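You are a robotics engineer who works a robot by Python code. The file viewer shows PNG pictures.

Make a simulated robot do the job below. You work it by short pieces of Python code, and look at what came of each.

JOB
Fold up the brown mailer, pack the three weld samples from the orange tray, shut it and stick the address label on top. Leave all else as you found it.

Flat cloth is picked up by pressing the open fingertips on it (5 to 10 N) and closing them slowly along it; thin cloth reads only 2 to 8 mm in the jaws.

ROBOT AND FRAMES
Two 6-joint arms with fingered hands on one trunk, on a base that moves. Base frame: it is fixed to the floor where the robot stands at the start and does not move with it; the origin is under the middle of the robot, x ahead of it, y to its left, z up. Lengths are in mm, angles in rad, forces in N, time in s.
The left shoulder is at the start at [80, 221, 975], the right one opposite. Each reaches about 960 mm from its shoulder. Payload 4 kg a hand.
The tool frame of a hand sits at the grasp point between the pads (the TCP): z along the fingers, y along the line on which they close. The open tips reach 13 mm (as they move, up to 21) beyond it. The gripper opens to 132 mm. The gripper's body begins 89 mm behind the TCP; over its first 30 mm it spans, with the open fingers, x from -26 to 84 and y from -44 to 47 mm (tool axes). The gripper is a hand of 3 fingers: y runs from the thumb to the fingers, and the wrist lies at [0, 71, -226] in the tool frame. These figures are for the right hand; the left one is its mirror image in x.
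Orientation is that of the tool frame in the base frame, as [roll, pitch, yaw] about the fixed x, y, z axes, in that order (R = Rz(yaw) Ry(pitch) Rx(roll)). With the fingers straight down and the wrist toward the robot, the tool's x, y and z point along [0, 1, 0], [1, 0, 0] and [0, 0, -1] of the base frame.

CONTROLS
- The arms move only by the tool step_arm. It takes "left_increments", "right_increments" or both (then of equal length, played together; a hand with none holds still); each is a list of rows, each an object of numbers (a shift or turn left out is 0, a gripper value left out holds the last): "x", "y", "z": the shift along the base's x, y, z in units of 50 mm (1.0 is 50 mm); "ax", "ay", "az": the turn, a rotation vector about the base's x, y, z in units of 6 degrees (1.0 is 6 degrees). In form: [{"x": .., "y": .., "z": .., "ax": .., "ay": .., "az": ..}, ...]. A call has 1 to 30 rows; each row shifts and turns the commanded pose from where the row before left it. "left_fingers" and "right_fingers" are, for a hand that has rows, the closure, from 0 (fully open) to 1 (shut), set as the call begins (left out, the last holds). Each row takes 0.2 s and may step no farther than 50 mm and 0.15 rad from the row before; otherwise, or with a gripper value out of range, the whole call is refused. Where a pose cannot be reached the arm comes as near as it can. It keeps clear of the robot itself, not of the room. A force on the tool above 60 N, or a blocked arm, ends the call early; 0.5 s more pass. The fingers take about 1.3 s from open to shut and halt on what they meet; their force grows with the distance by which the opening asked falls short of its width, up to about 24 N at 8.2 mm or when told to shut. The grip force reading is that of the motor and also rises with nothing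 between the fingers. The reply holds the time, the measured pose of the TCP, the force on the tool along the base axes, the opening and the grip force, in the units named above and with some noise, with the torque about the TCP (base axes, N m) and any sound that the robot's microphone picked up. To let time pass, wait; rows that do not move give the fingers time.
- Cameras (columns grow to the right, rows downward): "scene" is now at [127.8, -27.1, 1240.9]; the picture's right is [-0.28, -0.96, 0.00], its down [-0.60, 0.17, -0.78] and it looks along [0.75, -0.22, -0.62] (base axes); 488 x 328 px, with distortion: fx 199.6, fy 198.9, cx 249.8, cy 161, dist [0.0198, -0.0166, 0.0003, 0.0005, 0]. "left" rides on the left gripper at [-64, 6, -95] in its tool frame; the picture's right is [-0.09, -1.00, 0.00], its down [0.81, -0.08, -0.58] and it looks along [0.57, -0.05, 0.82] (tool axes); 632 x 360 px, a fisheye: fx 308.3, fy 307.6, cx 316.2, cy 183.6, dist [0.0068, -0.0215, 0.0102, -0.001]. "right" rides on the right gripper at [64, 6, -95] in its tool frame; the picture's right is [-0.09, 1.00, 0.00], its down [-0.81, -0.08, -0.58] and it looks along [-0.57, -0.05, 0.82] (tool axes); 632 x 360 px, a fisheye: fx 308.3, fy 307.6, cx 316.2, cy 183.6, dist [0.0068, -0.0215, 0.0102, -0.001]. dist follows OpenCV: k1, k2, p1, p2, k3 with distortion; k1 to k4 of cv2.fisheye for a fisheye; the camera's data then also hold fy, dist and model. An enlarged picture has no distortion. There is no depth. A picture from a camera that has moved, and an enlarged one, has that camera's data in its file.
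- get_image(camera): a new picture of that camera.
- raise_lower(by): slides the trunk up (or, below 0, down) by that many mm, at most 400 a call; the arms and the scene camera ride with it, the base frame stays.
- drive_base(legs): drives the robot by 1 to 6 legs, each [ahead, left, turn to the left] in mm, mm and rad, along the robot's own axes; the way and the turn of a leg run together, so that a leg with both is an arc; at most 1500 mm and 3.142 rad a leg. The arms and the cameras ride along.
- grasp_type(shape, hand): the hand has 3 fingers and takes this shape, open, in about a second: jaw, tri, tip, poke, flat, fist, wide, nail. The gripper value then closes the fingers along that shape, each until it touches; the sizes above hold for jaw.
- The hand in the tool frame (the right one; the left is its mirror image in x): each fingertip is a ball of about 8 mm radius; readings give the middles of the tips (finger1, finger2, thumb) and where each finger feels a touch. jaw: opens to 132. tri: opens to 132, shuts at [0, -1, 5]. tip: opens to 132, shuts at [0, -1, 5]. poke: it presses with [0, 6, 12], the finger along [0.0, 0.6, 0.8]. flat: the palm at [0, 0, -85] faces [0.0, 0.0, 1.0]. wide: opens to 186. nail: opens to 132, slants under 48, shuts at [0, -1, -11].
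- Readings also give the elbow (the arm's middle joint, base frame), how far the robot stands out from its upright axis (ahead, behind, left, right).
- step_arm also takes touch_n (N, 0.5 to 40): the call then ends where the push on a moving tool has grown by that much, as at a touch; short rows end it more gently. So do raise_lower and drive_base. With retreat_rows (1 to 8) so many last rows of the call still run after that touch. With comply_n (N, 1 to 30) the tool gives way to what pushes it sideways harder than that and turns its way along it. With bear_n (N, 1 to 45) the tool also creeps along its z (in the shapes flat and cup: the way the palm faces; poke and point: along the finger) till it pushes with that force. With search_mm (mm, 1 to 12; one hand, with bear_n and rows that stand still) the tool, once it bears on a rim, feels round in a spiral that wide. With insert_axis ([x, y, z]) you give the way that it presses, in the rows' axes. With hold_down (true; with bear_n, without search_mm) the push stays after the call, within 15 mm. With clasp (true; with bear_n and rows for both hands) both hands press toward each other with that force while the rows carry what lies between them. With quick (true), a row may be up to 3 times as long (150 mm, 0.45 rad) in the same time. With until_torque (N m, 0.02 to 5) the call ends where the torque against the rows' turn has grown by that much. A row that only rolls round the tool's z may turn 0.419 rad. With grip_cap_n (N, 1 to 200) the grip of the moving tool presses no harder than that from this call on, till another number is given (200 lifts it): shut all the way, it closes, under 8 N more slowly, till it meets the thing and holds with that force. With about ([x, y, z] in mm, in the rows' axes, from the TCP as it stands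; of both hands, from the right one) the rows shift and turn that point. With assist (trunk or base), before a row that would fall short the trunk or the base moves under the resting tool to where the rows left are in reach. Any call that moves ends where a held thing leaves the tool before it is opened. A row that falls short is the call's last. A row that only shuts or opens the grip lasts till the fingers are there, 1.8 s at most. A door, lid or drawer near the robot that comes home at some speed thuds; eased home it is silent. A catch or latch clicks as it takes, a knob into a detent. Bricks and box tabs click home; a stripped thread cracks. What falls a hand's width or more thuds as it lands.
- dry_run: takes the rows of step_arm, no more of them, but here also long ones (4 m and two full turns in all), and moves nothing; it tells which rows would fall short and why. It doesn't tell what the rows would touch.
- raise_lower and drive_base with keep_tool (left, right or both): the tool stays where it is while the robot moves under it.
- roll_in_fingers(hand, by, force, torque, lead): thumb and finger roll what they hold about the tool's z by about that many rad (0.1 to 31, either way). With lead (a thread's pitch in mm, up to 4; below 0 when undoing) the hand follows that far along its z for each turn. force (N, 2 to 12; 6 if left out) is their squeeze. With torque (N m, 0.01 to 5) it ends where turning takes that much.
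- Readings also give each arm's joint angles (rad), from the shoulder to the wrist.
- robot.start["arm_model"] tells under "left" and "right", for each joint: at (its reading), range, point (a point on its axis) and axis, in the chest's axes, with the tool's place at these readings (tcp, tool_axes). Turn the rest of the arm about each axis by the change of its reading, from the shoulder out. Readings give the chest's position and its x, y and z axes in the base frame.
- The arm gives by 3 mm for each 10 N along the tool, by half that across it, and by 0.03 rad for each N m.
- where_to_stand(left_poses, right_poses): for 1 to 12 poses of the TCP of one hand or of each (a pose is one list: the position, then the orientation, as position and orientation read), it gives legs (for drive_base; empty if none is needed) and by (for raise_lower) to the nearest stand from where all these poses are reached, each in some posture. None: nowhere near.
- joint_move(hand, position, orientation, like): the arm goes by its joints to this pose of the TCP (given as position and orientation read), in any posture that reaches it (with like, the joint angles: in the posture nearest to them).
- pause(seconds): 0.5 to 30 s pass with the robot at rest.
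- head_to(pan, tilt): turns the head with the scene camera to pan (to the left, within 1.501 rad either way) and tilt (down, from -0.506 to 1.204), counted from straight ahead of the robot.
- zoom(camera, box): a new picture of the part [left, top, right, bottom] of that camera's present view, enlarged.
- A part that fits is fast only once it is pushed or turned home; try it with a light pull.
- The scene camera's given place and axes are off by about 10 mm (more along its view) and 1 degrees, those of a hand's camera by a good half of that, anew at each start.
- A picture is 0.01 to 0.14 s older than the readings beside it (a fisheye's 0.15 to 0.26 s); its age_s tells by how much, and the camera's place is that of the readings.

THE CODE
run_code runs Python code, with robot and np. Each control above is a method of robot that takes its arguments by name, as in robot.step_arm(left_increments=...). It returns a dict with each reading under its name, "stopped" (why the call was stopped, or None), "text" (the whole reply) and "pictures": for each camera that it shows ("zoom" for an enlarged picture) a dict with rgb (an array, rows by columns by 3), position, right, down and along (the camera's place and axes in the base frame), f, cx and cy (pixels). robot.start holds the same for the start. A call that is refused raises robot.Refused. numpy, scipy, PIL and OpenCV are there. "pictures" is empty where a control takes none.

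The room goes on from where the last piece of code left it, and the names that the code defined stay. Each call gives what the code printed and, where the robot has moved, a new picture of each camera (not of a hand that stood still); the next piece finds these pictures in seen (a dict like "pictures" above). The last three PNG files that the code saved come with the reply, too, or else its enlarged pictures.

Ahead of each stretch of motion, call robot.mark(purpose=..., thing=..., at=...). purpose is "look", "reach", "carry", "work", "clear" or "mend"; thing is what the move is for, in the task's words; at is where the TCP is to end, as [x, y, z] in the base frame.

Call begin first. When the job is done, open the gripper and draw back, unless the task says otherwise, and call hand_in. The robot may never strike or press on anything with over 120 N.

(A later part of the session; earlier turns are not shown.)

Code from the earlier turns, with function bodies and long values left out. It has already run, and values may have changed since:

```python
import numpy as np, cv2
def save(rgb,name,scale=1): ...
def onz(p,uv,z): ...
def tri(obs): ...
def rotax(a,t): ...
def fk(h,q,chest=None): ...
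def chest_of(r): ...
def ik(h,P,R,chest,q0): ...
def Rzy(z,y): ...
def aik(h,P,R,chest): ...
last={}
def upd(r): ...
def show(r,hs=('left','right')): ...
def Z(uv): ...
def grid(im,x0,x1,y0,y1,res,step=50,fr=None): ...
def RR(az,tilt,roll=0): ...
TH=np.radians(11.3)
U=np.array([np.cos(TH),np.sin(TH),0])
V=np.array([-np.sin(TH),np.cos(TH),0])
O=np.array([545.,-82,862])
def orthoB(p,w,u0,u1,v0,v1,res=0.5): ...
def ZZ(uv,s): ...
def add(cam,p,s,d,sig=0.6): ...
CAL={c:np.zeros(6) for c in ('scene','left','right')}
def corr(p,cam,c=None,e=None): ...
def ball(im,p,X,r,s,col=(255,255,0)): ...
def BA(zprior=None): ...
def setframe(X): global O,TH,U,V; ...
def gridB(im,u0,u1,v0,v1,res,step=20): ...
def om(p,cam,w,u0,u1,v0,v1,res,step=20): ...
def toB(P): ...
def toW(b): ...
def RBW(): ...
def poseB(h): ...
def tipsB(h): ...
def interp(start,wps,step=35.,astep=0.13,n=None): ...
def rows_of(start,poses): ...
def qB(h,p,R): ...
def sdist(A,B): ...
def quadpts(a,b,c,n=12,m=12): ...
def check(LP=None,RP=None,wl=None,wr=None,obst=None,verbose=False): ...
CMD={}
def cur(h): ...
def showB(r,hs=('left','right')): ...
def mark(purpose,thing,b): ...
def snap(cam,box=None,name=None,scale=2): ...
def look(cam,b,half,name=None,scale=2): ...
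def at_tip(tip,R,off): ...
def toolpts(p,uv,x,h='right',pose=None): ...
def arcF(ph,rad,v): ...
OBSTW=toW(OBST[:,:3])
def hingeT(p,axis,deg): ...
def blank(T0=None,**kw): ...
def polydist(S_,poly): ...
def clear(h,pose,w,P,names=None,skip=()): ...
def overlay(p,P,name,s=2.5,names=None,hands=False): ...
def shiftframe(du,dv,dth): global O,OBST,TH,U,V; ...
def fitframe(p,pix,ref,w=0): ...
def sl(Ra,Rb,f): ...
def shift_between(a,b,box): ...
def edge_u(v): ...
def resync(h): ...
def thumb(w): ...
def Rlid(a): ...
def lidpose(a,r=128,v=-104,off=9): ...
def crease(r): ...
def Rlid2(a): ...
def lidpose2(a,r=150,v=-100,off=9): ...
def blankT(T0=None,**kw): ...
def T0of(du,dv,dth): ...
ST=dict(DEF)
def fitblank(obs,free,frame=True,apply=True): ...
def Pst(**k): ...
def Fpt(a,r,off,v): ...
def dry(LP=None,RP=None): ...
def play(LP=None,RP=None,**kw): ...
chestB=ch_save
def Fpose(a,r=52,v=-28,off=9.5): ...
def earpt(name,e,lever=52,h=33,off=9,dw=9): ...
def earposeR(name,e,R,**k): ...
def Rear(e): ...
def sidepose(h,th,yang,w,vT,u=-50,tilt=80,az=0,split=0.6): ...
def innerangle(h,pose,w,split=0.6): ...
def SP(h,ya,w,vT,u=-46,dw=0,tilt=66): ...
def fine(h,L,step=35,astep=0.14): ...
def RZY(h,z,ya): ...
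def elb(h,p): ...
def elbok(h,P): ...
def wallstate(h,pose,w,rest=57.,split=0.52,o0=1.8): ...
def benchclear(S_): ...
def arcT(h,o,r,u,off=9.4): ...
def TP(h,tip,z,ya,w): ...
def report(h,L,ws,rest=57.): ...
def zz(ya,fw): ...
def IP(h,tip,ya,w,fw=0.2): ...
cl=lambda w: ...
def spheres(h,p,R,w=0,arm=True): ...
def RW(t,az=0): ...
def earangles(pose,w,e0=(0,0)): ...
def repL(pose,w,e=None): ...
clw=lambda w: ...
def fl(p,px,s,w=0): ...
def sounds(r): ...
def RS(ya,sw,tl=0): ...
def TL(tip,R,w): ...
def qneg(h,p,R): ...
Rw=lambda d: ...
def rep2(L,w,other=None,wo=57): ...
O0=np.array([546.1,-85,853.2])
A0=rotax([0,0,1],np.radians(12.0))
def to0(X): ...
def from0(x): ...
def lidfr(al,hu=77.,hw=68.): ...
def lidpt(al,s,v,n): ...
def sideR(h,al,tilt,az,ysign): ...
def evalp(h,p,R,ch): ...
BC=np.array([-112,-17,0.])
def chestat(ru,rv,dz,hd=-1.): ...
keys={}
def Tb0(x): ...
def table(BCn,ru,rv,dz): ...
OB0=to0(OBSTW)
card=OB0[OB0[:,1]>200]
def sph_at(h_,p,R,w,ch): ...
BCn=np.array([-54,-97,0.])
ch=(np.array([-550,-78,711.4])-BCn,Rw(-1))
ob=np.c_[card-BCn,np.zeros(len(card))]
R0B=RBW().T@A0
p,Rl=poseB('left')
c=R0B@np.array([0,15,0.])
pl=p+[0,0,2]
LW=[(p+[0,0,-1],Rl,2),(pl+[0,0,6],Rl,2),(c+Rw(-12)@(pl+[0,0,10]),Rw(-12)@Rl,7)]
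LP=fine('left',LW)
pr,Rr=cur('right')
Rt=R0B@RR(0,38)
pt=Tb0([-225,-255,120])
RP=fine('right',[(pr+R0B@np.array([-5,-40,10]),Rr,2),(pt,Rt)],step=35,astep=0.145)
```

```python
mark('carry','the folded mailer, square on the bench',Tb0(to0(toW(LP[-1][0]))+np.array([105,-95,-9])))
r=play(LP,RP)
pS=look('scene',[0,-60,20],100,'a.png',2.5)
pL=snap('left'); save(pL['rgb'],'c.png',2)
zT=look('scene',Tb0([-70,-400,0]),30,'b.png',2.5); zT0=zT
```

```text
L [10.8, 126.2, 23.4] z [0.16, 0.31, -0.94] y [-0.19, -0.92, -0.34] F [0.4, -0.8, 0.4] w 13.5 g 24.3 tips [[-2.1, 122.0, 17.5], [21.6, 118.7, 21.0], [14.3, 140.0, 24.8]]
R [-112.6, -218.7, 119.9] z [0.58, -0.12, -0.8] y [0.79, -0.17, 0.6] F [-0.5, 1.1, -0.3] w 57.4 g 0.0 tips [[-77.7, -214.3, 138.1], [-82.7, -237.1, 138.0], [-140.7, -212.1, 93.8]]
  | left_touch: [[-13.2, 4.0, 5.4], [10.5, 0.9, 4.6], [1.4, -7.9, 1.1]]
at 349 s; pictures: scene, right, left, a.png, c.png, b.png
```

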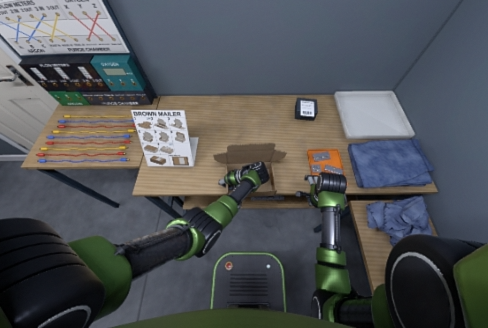

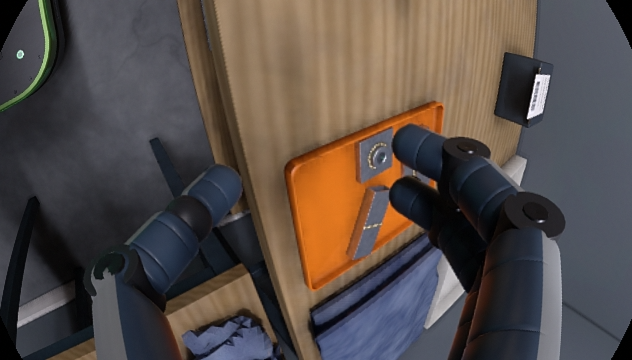

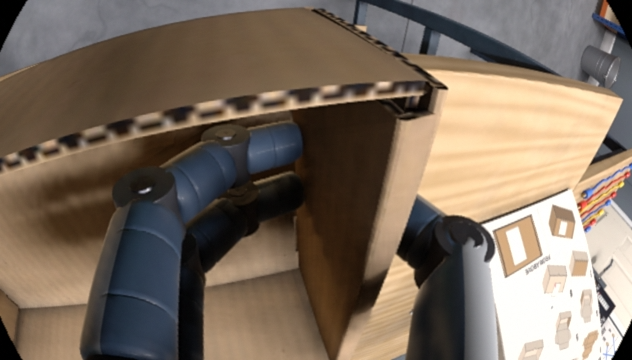

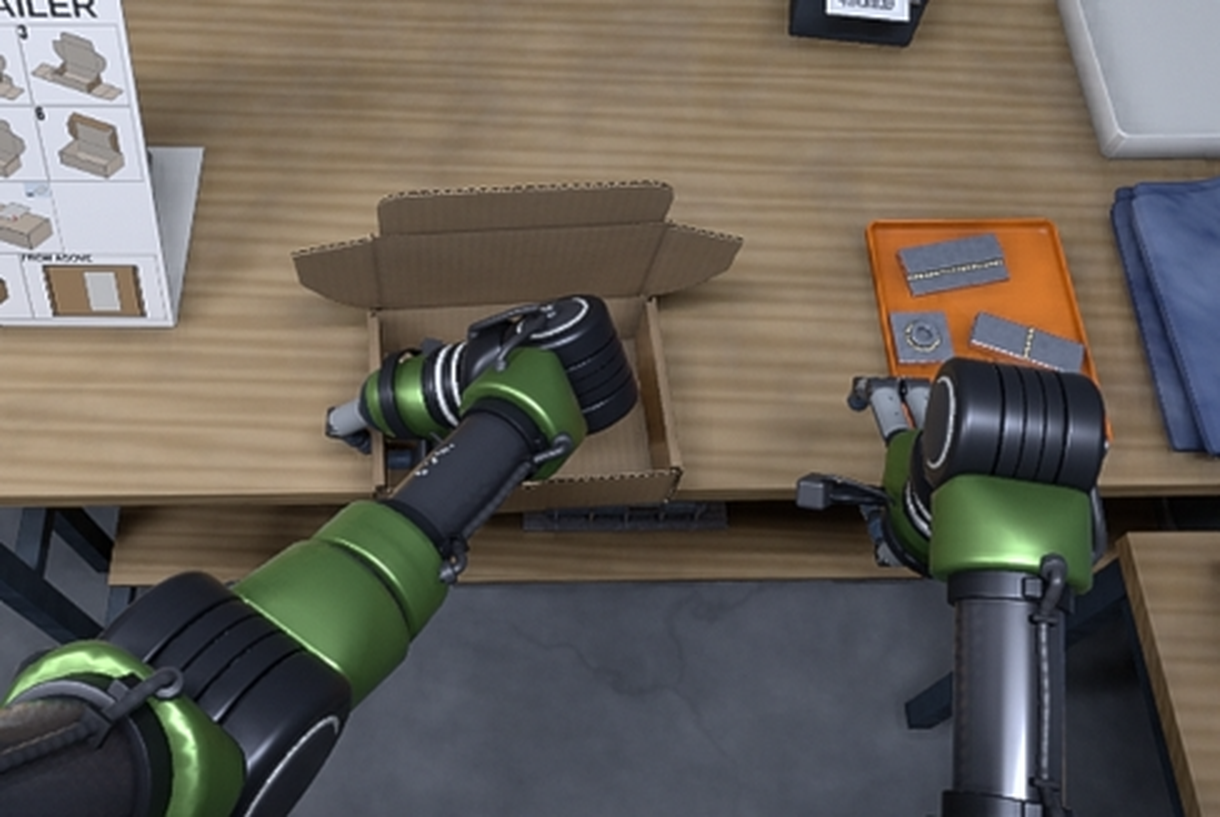

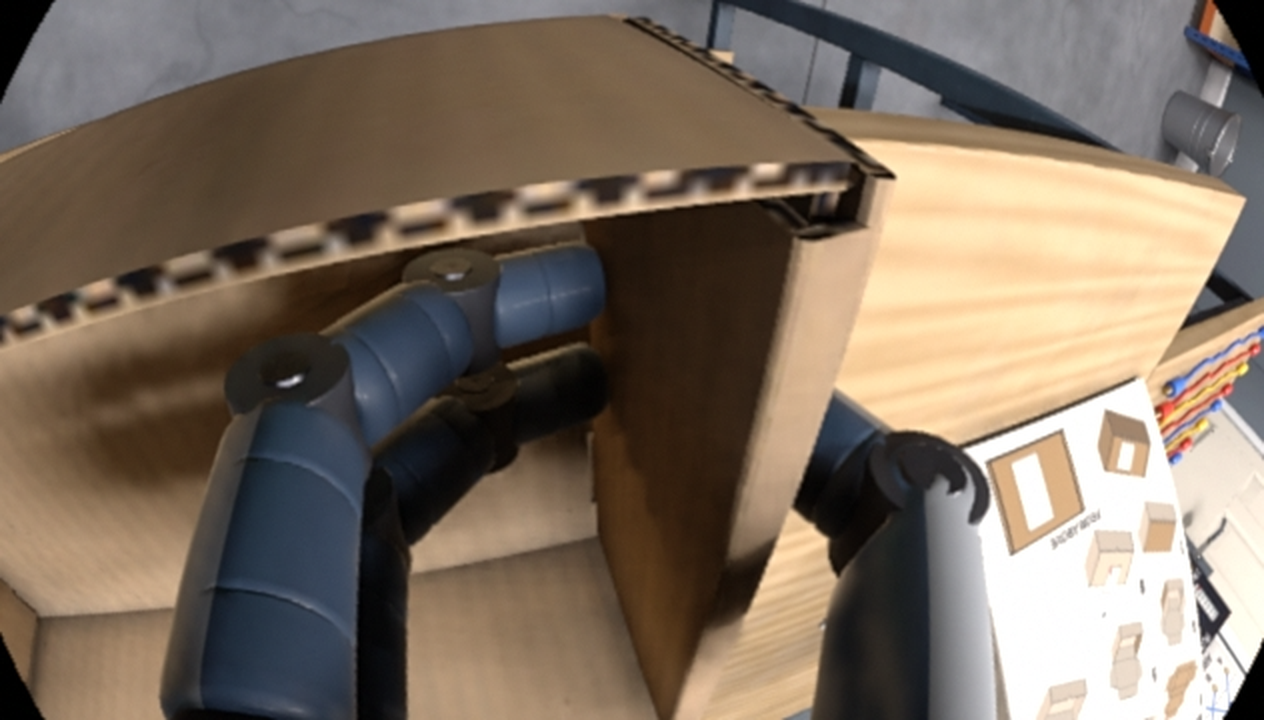

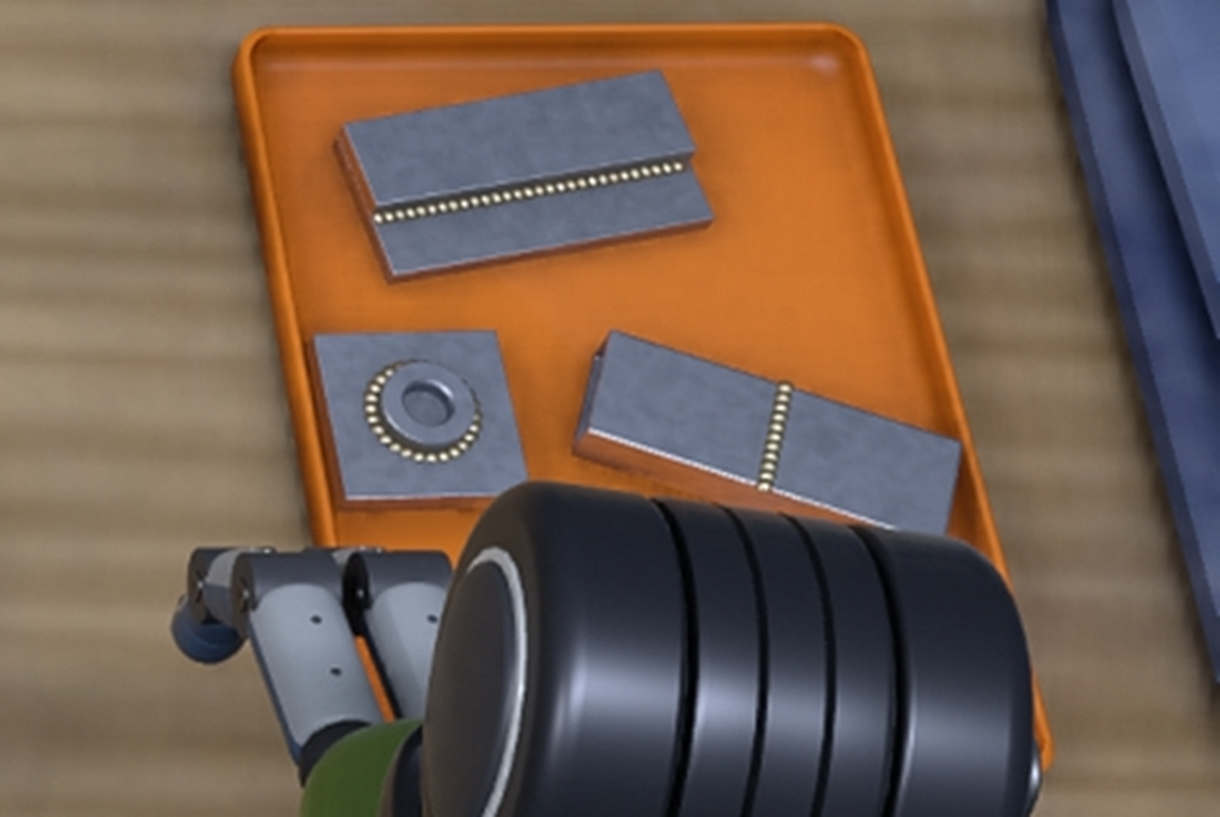

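```python
import inspect
import dis
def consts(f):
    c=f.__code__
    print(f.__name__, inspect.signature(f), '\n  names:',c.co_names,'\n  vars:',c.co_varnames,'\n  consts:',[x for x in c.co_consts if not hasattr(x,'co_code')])
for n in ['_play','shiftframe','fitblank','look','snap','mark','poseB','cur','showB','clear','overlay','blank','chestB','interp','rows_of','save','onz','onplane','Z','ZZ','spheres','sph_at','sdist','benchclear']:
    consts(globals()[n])
print(O,U,V,TH,O0,A0)
print(CAL)
print(ST)
print({k:v for k,v in last.items() if k!='text'})
```

```text
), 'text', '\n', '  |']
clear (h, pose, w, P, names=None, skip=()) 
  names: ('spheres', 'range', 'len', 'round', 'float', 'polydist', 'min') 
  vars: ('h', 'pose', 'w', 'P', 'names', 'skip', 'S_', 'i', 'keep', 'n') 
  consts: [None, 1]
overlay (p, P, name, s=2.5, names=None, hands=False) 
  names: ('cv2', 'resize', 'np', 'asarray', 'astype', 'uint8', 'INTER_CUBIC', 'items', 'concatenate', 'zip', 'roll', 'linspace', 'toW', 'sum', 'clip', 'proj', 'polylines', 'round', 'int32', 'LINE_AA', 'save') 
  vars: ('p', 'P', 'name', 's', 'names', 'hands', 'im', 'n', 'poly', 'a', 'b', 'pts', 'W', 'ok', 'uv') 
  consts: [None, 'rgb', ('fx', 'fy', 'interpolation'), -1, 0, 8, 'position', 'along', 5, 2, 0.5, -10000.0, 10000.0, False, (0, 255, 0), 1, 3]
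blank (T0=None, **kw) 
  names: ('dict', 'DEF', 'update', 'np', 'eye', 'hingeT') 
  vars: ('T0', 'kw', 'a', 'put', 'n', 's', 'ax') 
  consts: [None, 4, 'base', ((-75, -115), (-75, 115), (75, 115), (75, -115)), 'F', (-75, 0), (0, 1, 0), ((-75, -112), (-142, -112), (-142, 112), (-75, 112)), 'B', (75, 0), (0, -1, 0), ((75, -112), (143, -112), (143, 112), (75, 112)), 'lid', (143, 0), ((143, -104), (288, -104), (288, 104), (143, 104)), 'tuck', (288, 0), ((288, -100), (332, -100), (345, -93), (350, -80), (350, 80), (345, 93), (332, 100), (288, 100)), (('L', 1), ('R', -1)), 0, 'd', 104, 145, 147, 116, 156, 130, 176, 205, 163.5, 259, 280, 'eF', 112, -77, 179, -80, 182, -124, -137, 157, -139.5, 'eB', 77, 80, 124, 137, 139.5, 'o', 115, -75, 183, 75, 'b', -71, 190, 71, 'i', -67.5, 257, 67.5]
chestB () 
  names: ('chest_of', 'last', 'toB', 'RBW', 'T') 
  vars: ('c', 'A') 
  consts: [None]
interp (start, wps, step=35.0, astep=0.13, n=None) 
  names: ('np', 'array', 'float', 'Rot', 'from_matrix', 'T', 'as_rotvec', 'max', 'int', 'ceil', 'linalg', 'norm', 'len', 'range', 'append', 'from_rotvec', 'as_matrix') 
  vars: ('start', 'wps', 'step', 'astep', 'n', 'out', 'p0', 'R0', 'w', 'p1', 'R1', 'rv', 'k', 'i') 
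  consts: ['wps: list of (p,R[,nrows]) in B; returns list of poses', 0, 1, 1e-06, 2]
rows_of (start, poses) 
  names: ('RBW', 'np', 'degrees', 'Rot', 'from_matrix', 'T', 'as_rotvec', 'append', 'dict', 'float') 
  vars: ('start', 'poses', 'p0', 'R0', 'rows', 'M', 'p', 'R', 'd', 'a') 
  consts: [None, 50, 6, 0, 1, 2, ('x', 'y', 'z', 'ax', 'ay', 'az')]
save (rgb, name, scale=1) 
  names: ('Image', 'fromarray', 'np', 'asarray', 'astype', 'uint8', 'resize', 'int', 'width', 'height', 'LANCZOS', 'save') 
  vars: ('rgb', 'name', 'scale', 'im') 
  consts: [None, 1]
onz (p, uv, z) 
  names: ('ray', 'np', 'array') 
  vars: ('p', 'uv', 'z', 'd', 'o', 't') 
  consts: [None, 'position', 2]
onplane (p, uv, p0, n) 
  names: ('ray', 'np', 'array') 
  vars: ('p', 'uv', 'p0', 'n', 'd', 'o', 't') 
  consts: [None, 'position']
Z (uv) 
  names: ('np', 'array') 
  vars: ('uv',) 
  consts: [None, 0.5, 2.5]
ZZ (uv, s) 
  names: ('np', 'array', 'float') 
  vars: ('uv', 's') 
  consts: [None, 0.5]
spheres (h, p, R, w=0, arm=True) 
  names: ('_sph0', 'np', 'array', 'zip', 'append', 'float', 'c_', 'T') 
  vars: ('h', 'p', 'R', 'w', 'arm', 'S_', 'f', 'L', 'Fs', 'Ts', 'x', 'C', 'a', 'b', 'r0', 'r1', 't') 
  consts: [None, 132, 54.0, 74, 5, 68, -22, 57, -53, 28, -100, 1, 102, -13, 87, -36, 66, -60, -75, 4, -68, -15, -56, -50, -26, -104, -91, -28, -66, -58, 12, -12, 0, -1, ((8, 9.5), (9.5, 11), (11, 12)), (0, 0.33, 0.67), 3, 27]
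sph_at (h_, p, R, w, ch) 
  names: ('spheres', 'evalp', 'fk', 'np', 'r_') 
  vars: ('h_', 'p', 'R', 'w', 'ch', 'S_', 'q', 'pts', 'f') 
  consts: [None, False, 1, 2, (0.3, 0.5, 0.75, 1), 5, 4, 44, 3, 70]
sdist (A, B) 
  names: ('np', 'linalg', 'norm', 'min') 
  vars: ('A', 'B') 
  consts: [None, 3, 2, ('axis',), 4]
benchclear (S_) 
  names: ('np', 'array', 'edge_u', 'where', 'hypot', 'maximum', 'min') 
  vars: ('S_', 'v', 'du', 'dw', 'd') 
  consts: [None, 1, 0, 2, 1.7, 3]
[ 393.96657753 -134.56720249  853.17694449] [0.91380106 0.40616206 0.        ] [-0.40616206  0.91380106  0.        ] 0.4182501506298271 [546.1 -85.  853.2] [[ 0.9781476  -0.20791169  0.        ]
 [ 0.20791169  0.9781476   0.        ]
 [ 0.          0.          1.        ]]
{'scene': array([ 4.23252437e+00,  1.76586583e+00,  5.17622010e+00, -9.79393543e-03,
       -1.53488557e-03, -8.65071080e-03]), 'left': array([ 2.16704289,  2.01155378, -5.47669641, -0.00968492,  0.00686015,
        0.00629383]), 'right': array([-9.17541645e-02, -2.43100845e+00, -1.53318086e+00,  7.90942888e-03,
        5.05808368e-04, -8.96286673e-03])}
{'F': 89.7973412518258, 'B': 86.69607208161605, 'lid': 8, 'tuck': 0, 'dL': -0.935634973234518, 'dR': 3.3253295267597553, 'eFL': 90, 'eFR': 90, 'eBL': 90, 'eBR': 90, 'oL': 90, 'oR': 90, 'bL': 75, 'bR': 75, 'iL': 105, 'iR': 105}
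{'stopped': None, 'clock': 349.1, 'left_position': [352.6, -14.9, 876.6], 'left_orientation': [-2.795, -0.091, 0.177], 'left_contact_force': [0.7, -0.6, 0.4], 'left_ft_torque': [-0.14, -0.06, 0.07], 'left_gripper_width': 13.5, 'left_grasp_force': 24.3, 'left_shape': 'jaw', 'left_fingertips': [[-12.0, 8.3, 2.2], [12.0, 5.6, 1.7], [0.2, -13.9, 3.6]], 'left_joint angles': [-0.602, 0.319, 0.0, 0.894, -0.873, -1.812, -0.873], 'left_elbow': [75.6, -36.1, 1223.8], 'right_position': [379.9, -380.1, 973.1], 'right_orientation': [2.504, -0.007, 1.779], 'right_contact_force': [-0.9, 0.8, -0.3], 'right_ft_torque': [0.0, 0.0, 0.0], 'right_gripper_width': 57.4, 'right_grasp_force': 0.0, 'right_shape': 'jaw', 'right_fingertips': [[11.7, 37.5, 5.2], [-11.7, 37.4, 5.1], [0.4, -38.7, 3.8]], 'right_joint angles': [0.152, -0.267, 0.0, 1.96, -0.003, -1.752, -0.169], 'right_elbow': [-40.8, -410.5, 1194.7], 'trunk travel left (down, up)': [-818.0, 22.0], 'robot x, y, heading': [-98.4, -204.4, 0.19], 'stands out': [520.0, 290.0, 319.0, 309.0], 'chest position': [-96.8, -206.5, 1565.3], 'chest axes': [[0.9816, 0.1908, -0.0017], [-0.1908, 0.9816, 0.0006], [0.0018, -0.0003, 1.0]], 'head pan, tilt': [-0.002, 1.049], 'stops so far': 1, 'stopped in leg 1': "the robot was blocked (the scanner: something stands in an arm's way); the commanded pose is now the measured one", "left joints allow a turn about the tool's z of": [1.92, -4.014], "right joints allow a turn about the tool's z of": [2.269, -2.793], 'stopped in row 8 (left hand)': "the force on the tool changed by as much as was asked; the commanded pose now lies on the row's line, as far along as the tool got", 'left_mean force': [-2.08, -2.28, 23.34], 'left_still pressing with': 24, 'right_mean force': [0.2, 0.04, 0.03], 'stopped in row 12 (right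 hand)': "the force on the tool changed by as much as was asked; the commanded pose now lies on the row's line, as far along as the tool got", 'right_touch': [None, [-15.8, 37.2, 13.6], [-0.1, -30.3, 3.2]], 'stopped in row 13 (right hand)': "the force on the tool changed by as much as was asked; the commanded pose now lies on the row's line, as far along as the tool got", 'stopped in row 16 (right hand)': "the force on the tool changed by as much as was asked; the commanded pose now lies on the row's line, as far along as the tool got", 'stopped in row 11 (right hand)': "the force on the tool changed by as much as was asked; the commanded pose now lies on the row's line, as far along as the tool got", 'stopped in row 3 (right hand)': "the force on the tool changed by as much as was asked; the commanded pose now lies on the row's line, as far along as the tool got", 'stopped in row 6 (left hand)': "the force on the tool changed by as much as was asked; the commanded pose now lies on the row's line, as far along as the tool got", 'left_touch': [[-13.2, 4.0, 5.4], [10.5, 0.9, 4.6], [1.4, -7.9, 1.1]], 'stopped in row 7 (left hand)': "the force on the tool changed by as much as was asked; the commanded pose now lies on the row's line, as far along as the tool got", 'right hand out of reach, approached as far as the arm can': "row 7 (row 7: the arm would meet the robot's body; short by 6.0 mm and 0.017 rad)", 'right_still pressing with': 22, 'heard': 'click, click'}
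at 349 s; pictures: none, as the robot has not moved
```

```python
p=snap('scene',None,'s_now',2)
p=snap('right',None,'r_now',2)
p=snap('left',None,'l_now',2)
```

```text
Traceback (most recent call last):
  File "code168", line 1, in <module>
    p=snap('scene',None,'s_now',2)
ValueError: unknown file extension:
at 349 s; pictures: none, as the robot has not moved
```

```python
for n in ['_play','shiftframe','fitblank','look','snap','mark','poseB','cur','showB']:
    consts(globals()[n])
p=snap('scene',None,'s_now.png',2)
p=snap('right',None,'r_now.png',2)
p=snap('left',None,'l_now.png',2)
```

```text
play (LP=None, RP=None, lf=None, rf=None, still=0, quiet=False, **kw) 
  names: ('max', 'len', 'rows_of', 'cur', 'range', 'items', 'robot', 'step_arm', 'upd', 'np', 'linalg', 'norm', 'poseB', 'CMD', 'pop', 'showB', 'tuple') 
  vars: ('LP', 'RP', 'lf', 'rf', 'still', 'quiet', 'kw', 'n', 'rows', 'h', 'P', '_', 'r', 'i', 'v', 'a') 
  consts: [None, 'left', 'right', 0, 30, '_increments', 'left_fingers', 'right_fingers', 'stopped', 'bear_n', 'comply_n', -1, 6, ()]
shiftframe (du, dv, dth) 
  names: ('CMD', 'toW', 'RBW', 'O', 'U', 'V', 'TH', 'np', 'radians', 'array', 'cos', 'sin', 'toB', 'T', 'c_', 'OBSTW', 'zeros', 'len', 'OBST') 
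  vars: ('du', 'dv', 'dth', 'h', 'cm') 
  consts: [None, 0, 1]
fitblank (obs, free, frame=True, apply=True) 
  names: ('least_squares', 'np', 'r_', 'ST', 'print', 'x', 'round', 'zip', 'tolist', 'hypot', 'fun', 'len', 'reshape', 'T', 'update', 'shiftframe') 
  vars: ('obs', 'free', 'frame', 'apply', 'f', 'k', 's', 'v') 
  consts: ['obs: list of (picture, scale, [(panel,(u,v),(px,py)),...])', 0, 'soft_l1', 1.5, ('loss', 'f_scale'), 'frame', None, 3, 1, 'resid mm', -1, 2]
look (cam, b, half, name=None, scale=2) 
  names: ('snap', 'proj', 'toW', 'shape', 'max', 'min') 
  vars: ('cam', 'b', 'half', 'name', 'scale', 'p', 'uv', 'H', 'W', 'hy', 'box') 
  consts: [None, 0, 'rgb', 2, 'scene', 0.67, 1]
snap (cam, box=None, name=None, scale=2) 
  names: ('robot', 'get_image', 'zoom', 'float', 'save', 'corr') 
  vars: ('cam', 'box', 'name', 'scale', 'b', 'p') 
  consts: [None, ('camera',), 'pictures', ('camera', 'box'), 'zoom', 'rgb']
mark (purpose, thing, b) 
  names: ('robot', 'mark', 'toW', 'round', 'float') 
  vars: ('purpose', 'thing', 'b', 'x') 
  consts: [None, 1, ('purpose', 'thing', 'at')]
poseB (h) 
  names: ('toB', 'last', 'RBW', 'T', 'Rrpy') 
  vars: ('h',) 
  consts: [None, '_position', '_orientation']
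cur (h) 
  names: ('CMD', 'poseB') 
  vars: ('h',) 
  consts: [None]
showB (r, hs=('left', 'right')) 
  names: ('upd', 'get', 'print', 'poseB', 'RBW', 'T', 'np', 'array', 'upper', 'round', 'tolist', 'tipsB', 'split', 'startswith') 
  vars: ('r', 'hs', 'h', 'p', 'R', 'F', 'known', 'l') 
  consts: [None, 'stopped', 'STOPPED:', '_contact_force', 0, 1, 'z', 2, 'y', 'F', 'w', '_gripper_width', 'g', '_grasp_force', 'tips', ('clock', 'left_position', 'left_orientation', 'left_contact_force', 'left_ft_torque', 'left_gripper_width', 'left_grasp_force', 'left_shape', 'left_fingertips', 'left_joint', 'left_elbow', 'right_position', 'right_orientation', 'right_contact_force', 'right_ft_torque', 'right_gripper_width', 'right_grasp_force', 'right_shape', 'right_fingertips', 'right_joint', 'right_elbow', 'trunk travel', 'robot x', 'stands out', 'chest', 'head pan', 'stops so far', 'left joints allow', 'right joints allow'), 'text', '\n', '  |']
at 349 s; pictures: s_now.png, r_now.png, l_now.png
```

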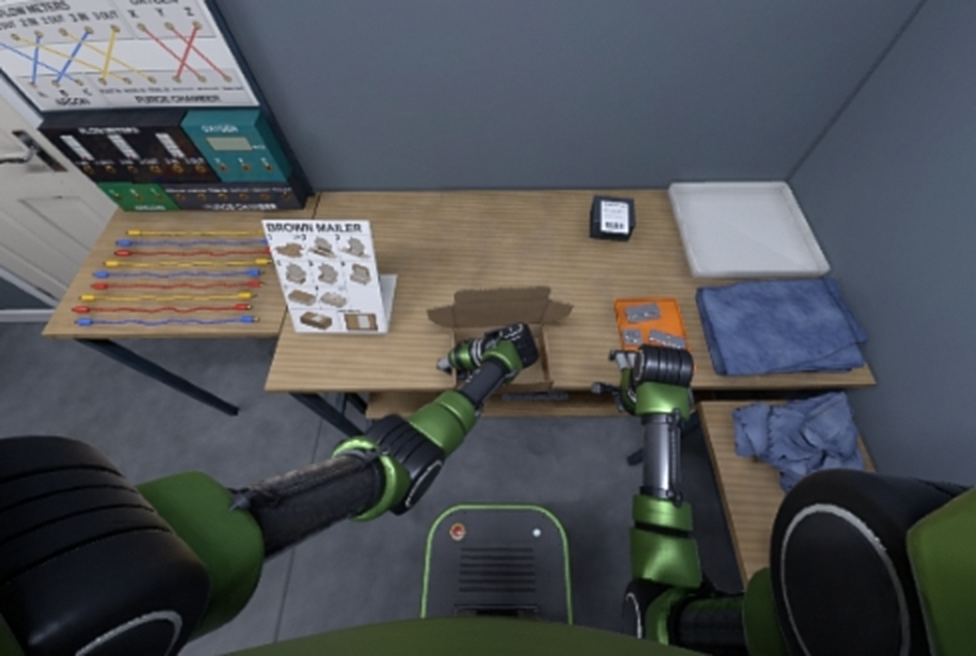

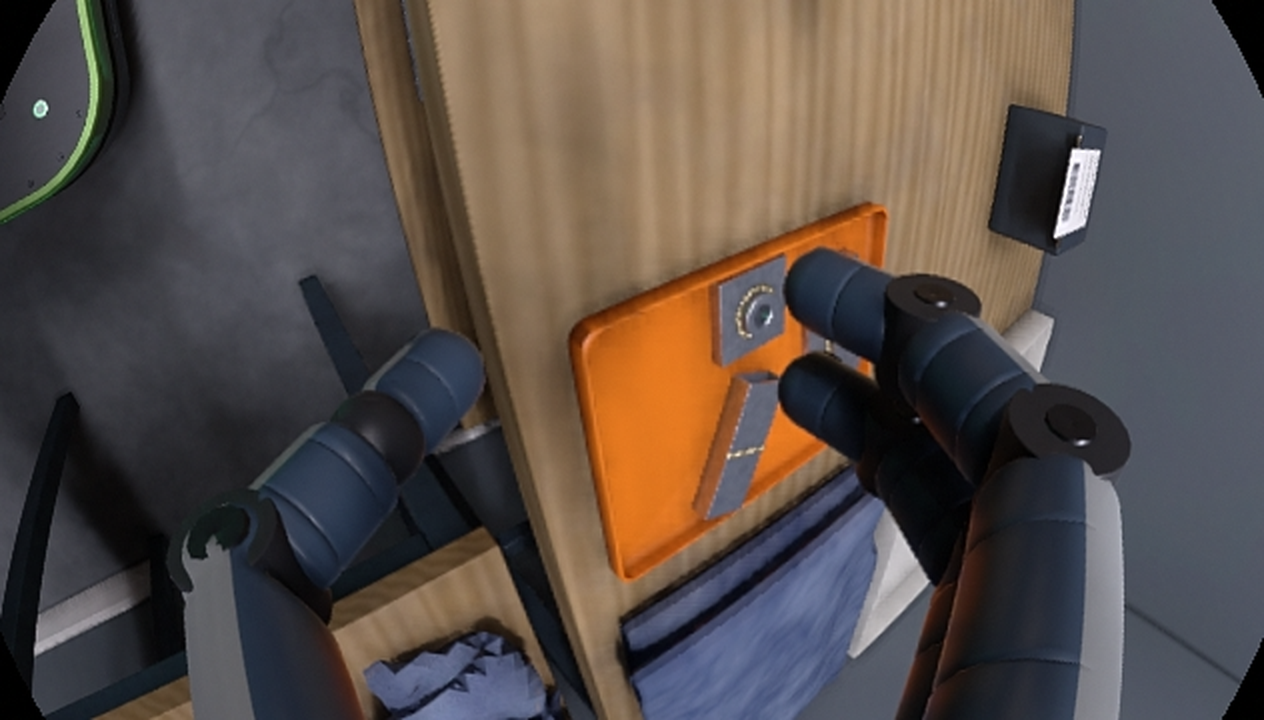

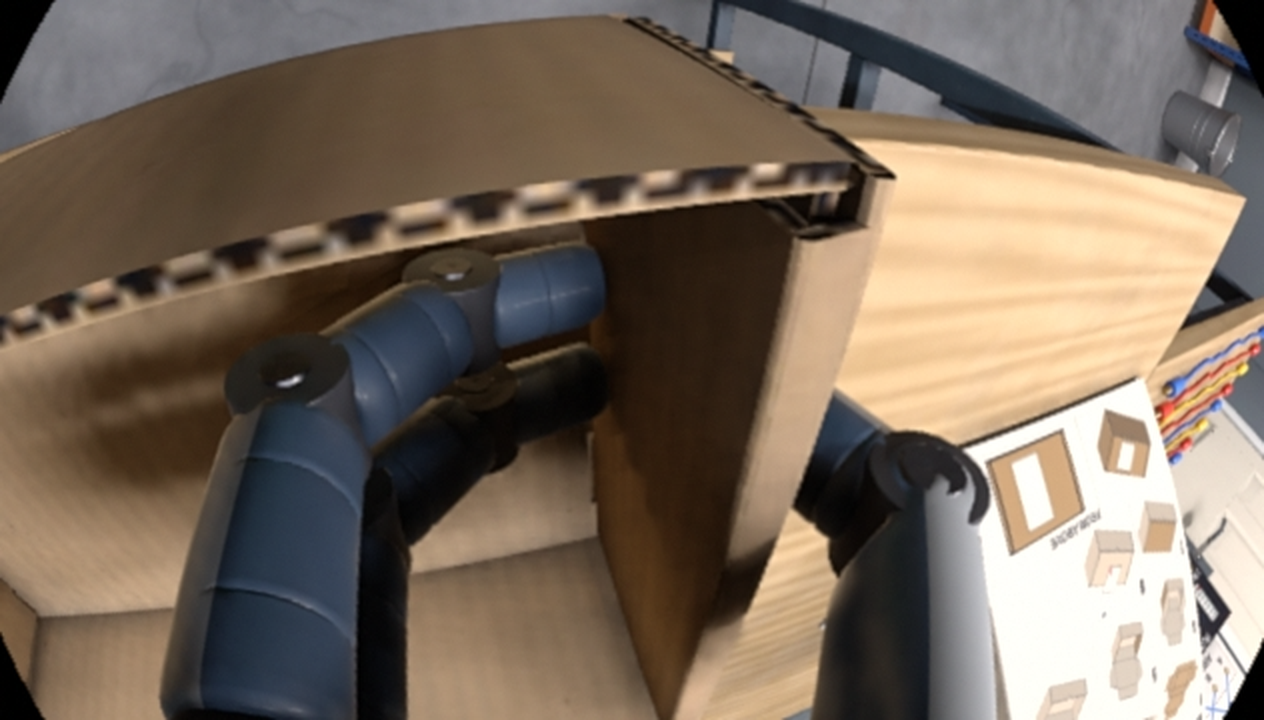

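```python
p=snap('scene',[120,100,210,175],'card.png',2)
p=snap('left',[470,175,620,360],'card2.png',2)
print(p['rgb'].shape)
```

```text
(632, 632, 3)
at 349 s; pictures: card.png, card2.png
```

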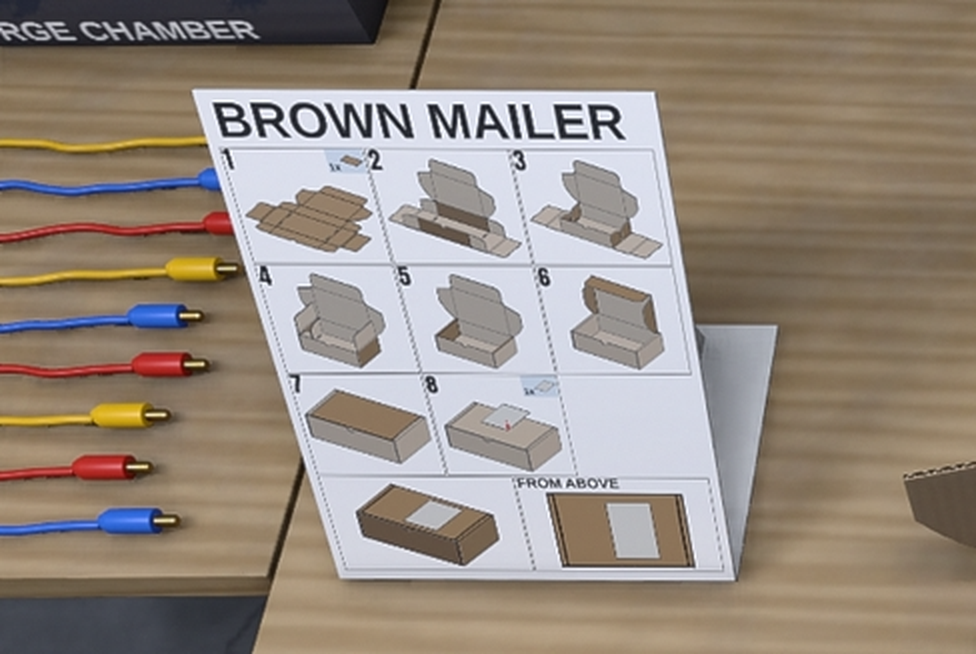

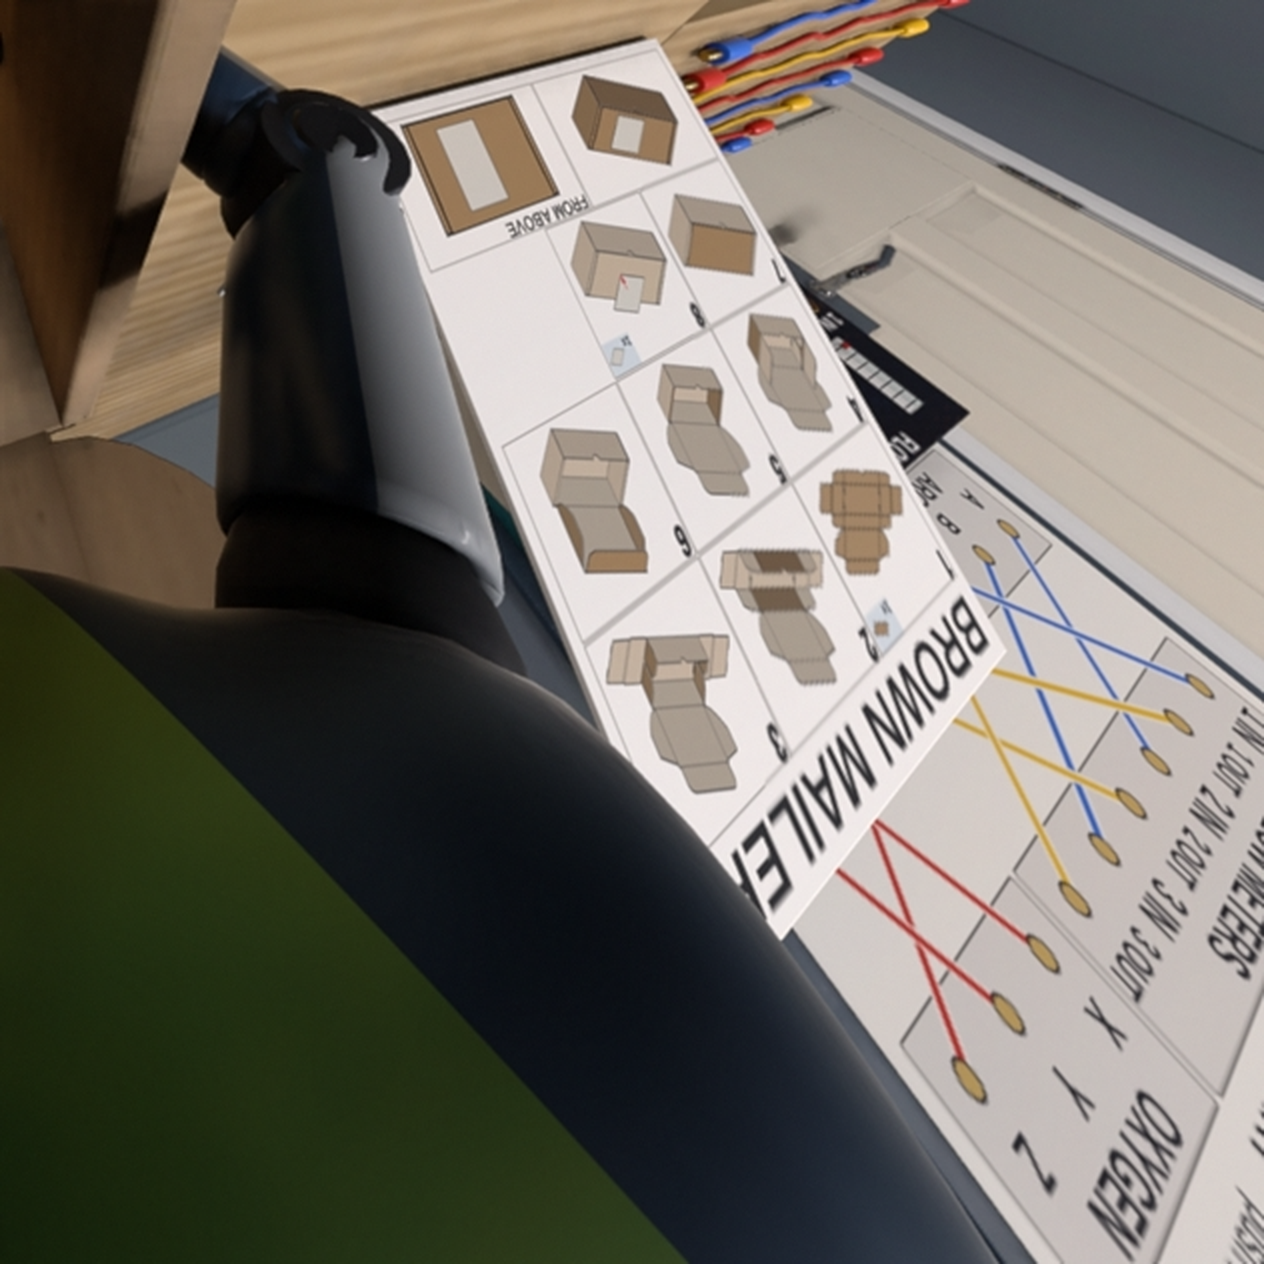

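```python
zR0=snap('right',[320,110,480,270],'zR0.png',2)
zS0=snap('scene',[295,135,355,185],'zS0.png',2)
print(zS0['rgb'].shape)
```

```text
(327, 488, 3)
at 349 s; pictures: zR0.png, zS0.png
```

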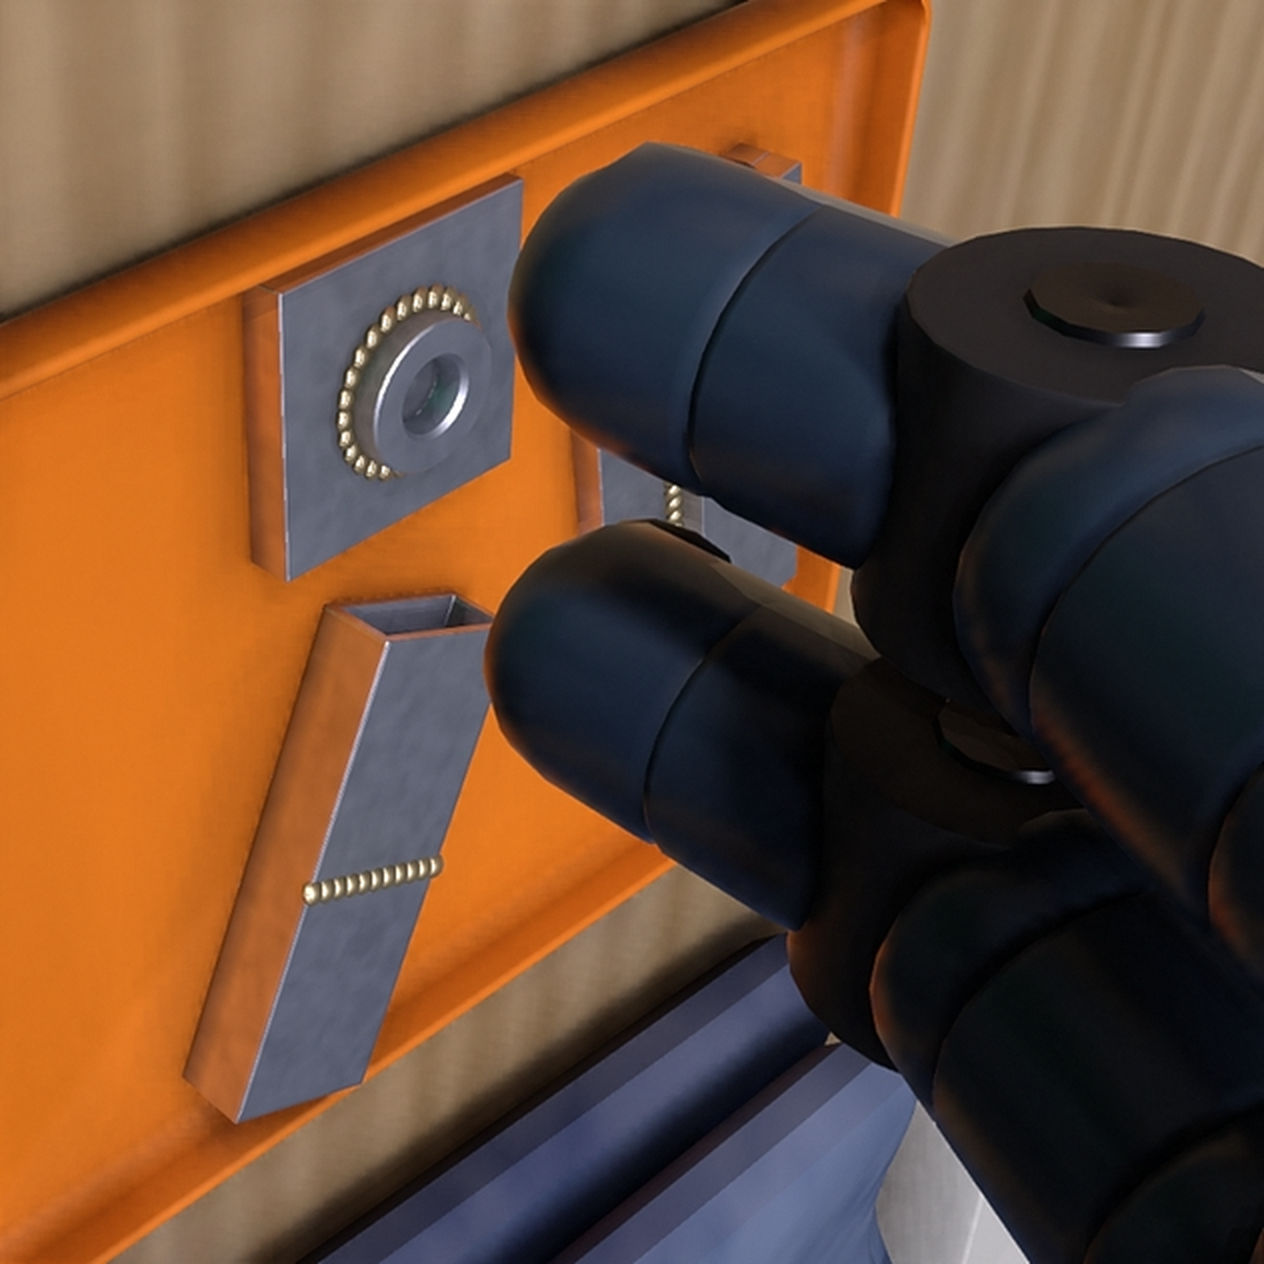

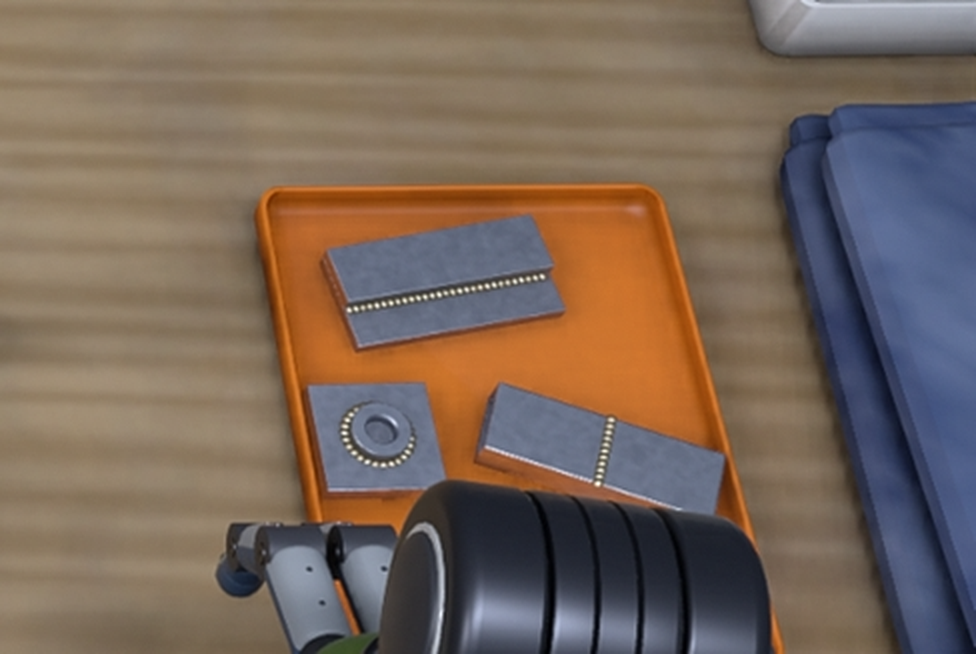

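```python
def T2(*obs):
    r=tri([(p,ZZ(uv,2)) for p,uv in obs])
    return r
for nm,a,b in [('pNL',(281,292),(322,490)),('pFL',(521,178),(307,384)),('pFR',(510,459),(425,383)),('pNR',(288,579),(446,487)),('tLN',(386,640),(484,446)),('tLF',(492,625),(499,384)),('tRF',(362,1083),(724,455)),('stub',(436,395),(382,429)),('lapFL',(800,165),(327,252))]:
    r=T2((zR0,a),(zS0,b))
    X=r[0] if isinstance(r,tuple) else r
    print(nm,to0(X).round(1), r[1:] if isinstance(r,tuple) else '')
zf=853.2
for nm,a,w in [('pNLbot',(243,294),1),('pNRbot',(250,560),1),('tLNbot',(328,605),1),('tRNbot',(186,1077),1),('tLFbot',(455,595),1)]:
    print(nm,to0(onz(zR0,ZZ(a,2),zf+w)).round(1))
```

```text
pNL [-101.5 -318.8   13.5] ([0.2498470044311166, 0.24984700443100794],)
pFL [ -52.3 -320.7   10.6] ([1.0742169459346895, 1.0742169459347033],)
pFR [ -52.1 -368.1   11.2] ([1.4074313683655726, 1.4074313683656914],)
pNR [ -98.4 -368.8   10.4] ([1.0570821908821584, 1.057082190882199],)
tLN [ -82.8 -385.2   15.3] ([1.120125566788134, 1.1201255667882228],)
tLF [ -53.2 -398.8   11. ] ([0.5358703693162963, 0.5358703693161558],)
tRF [ -87.7 -479.2   16.4] ([1.4240186640166264, 1.4240186640165964],)
stub [ -75.7 -344.8   17. ] ([1.511641059485126, 1.5116410594851246],)
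lapFL [   6.  -336.2   17. ] ([1.3547452820579784, 1.3547452820577863],)
pNLbot [[ -96.8 -325.     1. ]]
pNRbot [[ -96.5 -369.9    1. ]]
tLNbot [[ -80.2 -386.2    1. ]]
tRNbot [[-113.5 -470.6    1. ]]
tLFbot [[ -50.8 -398.5    1. ]]
at 349 s; pictures: none, as the robot has not moved
```

```python
pl=np.array(last['left_position']); th=last['robot x, y, heading'][2]
d=np.array([106.8*np.cos(th)+93*np.sin(th),106.8*np.sin(th)-93*np.cos(th),0])
Lbefore=dict(last)
robot.mark(purpose='carry',thing='brown mailer',at=[float(x) for x in (pl+d).round(1)])
r=robot.drive_base(legs=[[106.8,-93,0]])
CMD.clear(); showB(r)
print(r['text'])
print('robot B0',to0([*last['robot x, y, heading'][:2],853]).round(1),last['robot x, y, heading'][2])
print('L',to0(last['left_position']).round(1),'R',to0(last['right_position']).round(1))
```

```text
L [90.6, 13.7, 24.8] z [0.16, 0.31, -0.94] y [-0.19, -0.92, -0.34] F [-0.1, -0.7, -0.4] w 11.7 g 17.0 tips [[77.7, 9.5, 18.9], [101.4, 6.2, 22.4], [94.5, 27.0, 25.8]]
R [-30.9, -330.0, 121.4] z [0.58, -0.12, -0.8] y [0.78, -0.17, 0.6] F [-0.2, -0.2, 0.3] w 57.4 g 0.0 tips [[4.0, -325.6, 139.7], [-1.0, -348.5, 139.6], [-58.9, -323.5, 95.3]]
  | left_touch: [[-11.7, 2.3, 3.1], [10.8, 0.6, 4.6], [-0.2, -8.9, 1.5]]
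clock: 351.3
left_position: [471.2, -85.3, 878.0]
left_orientation: [-2.795, -0.091, 0.177]
left_contact_force: [0.2, -0.7, -0.4]
left_ft_torque: [-0.06, -0.01, 0.03]
left_gripper_width: 11.7
left_grasp_force: 17.0
left_shape: jaw
left_fingertips: [[-12.0, 8.3, 2.2], [12.0, 5.6, 1.7], [0.7, -13.4, 3.9]]
left_touch: [[-11.7, 2.3, 3.1], [10.8, 0.6, 4.6], [-0.2, -8.9, 1.5]]
left_joint angles: [-0.604, 0.318, 0.0, 0.892, -0.874, -1.812, -0.871]
left_elbow: [199.5, -106.1, 1221.5]
right_position: [499.8, -448.7, 974.6]
right_orientation: [2.503, -0.005, 1.779]
right_contact_force: [-0.1, -0.3, 0.3]
right_ft_torque: [0.0, 0.01, -0.02]
right_gripper_width: 57.4
right_grasp_force: 0.0
right_shape: jaw
right_fingertips: [[11.7, 37.5, 5.2], [-11.7, 37.4, 5.1], [0.4, -38.7, 3.8]]
right_joint angles: [0.152, -0.267, 0.0, 1.962, -0.003, -1.752, -0.169]
right_elbow: [79.8, -484.8, 1192.0]
trunk travel left (down, up): [-818.0, 22.0]
robot x, y, heading: [21.7, -278.7, 0.191]
stands out: [518.0, 290.0, 321.0, 308.0]
chest position: [23.1, -276.4, 1563.8]
chest axes: [[0.9813, 0.1927, -0.0005], [-0.1927, 0.9813, -0.0001], [0.0005, 0.0002, 1.0]]
head pan, tilt: [-0.002, 1.049]
stops so far: 1
robot B0 [-5.532e+02 -8.040e+01 -2.000e-01] 0.191
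L [-73.3  15.3  24.8] R [-120.9 -346.1  121.4]
at 351 s; pictures: scene, right, left
```

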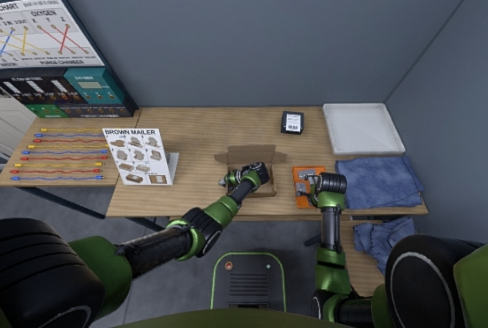

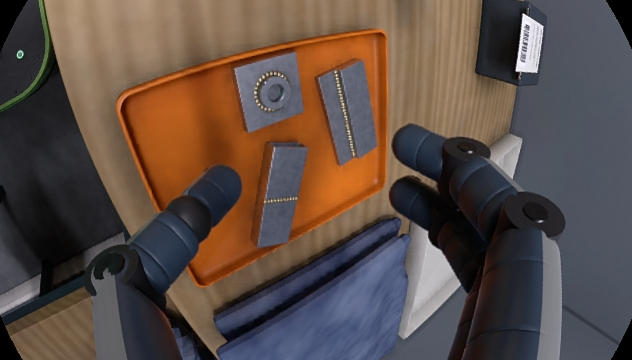

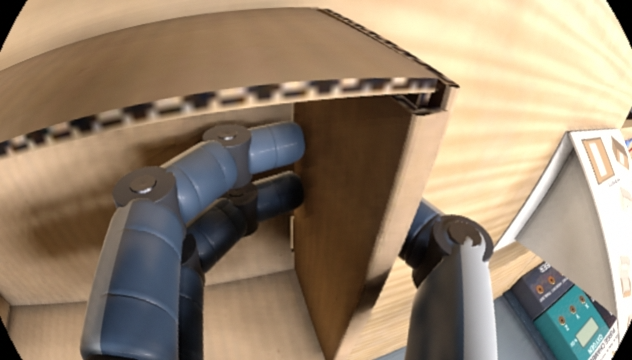

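```python
zR1=snap('right',[225,35,385,255],'zR1.png',2)
zB1=snap('scene',[205,135,295,205],'zB1.png',2.5)
zS1=snap('scene',[280,155,345,215],'zS1.png',2)
print(zR1['rgb'].shape)
```

```text
(632, 632, 3)
at 351 s; pictures: zR1.png, zB1.png, zS1.png
```

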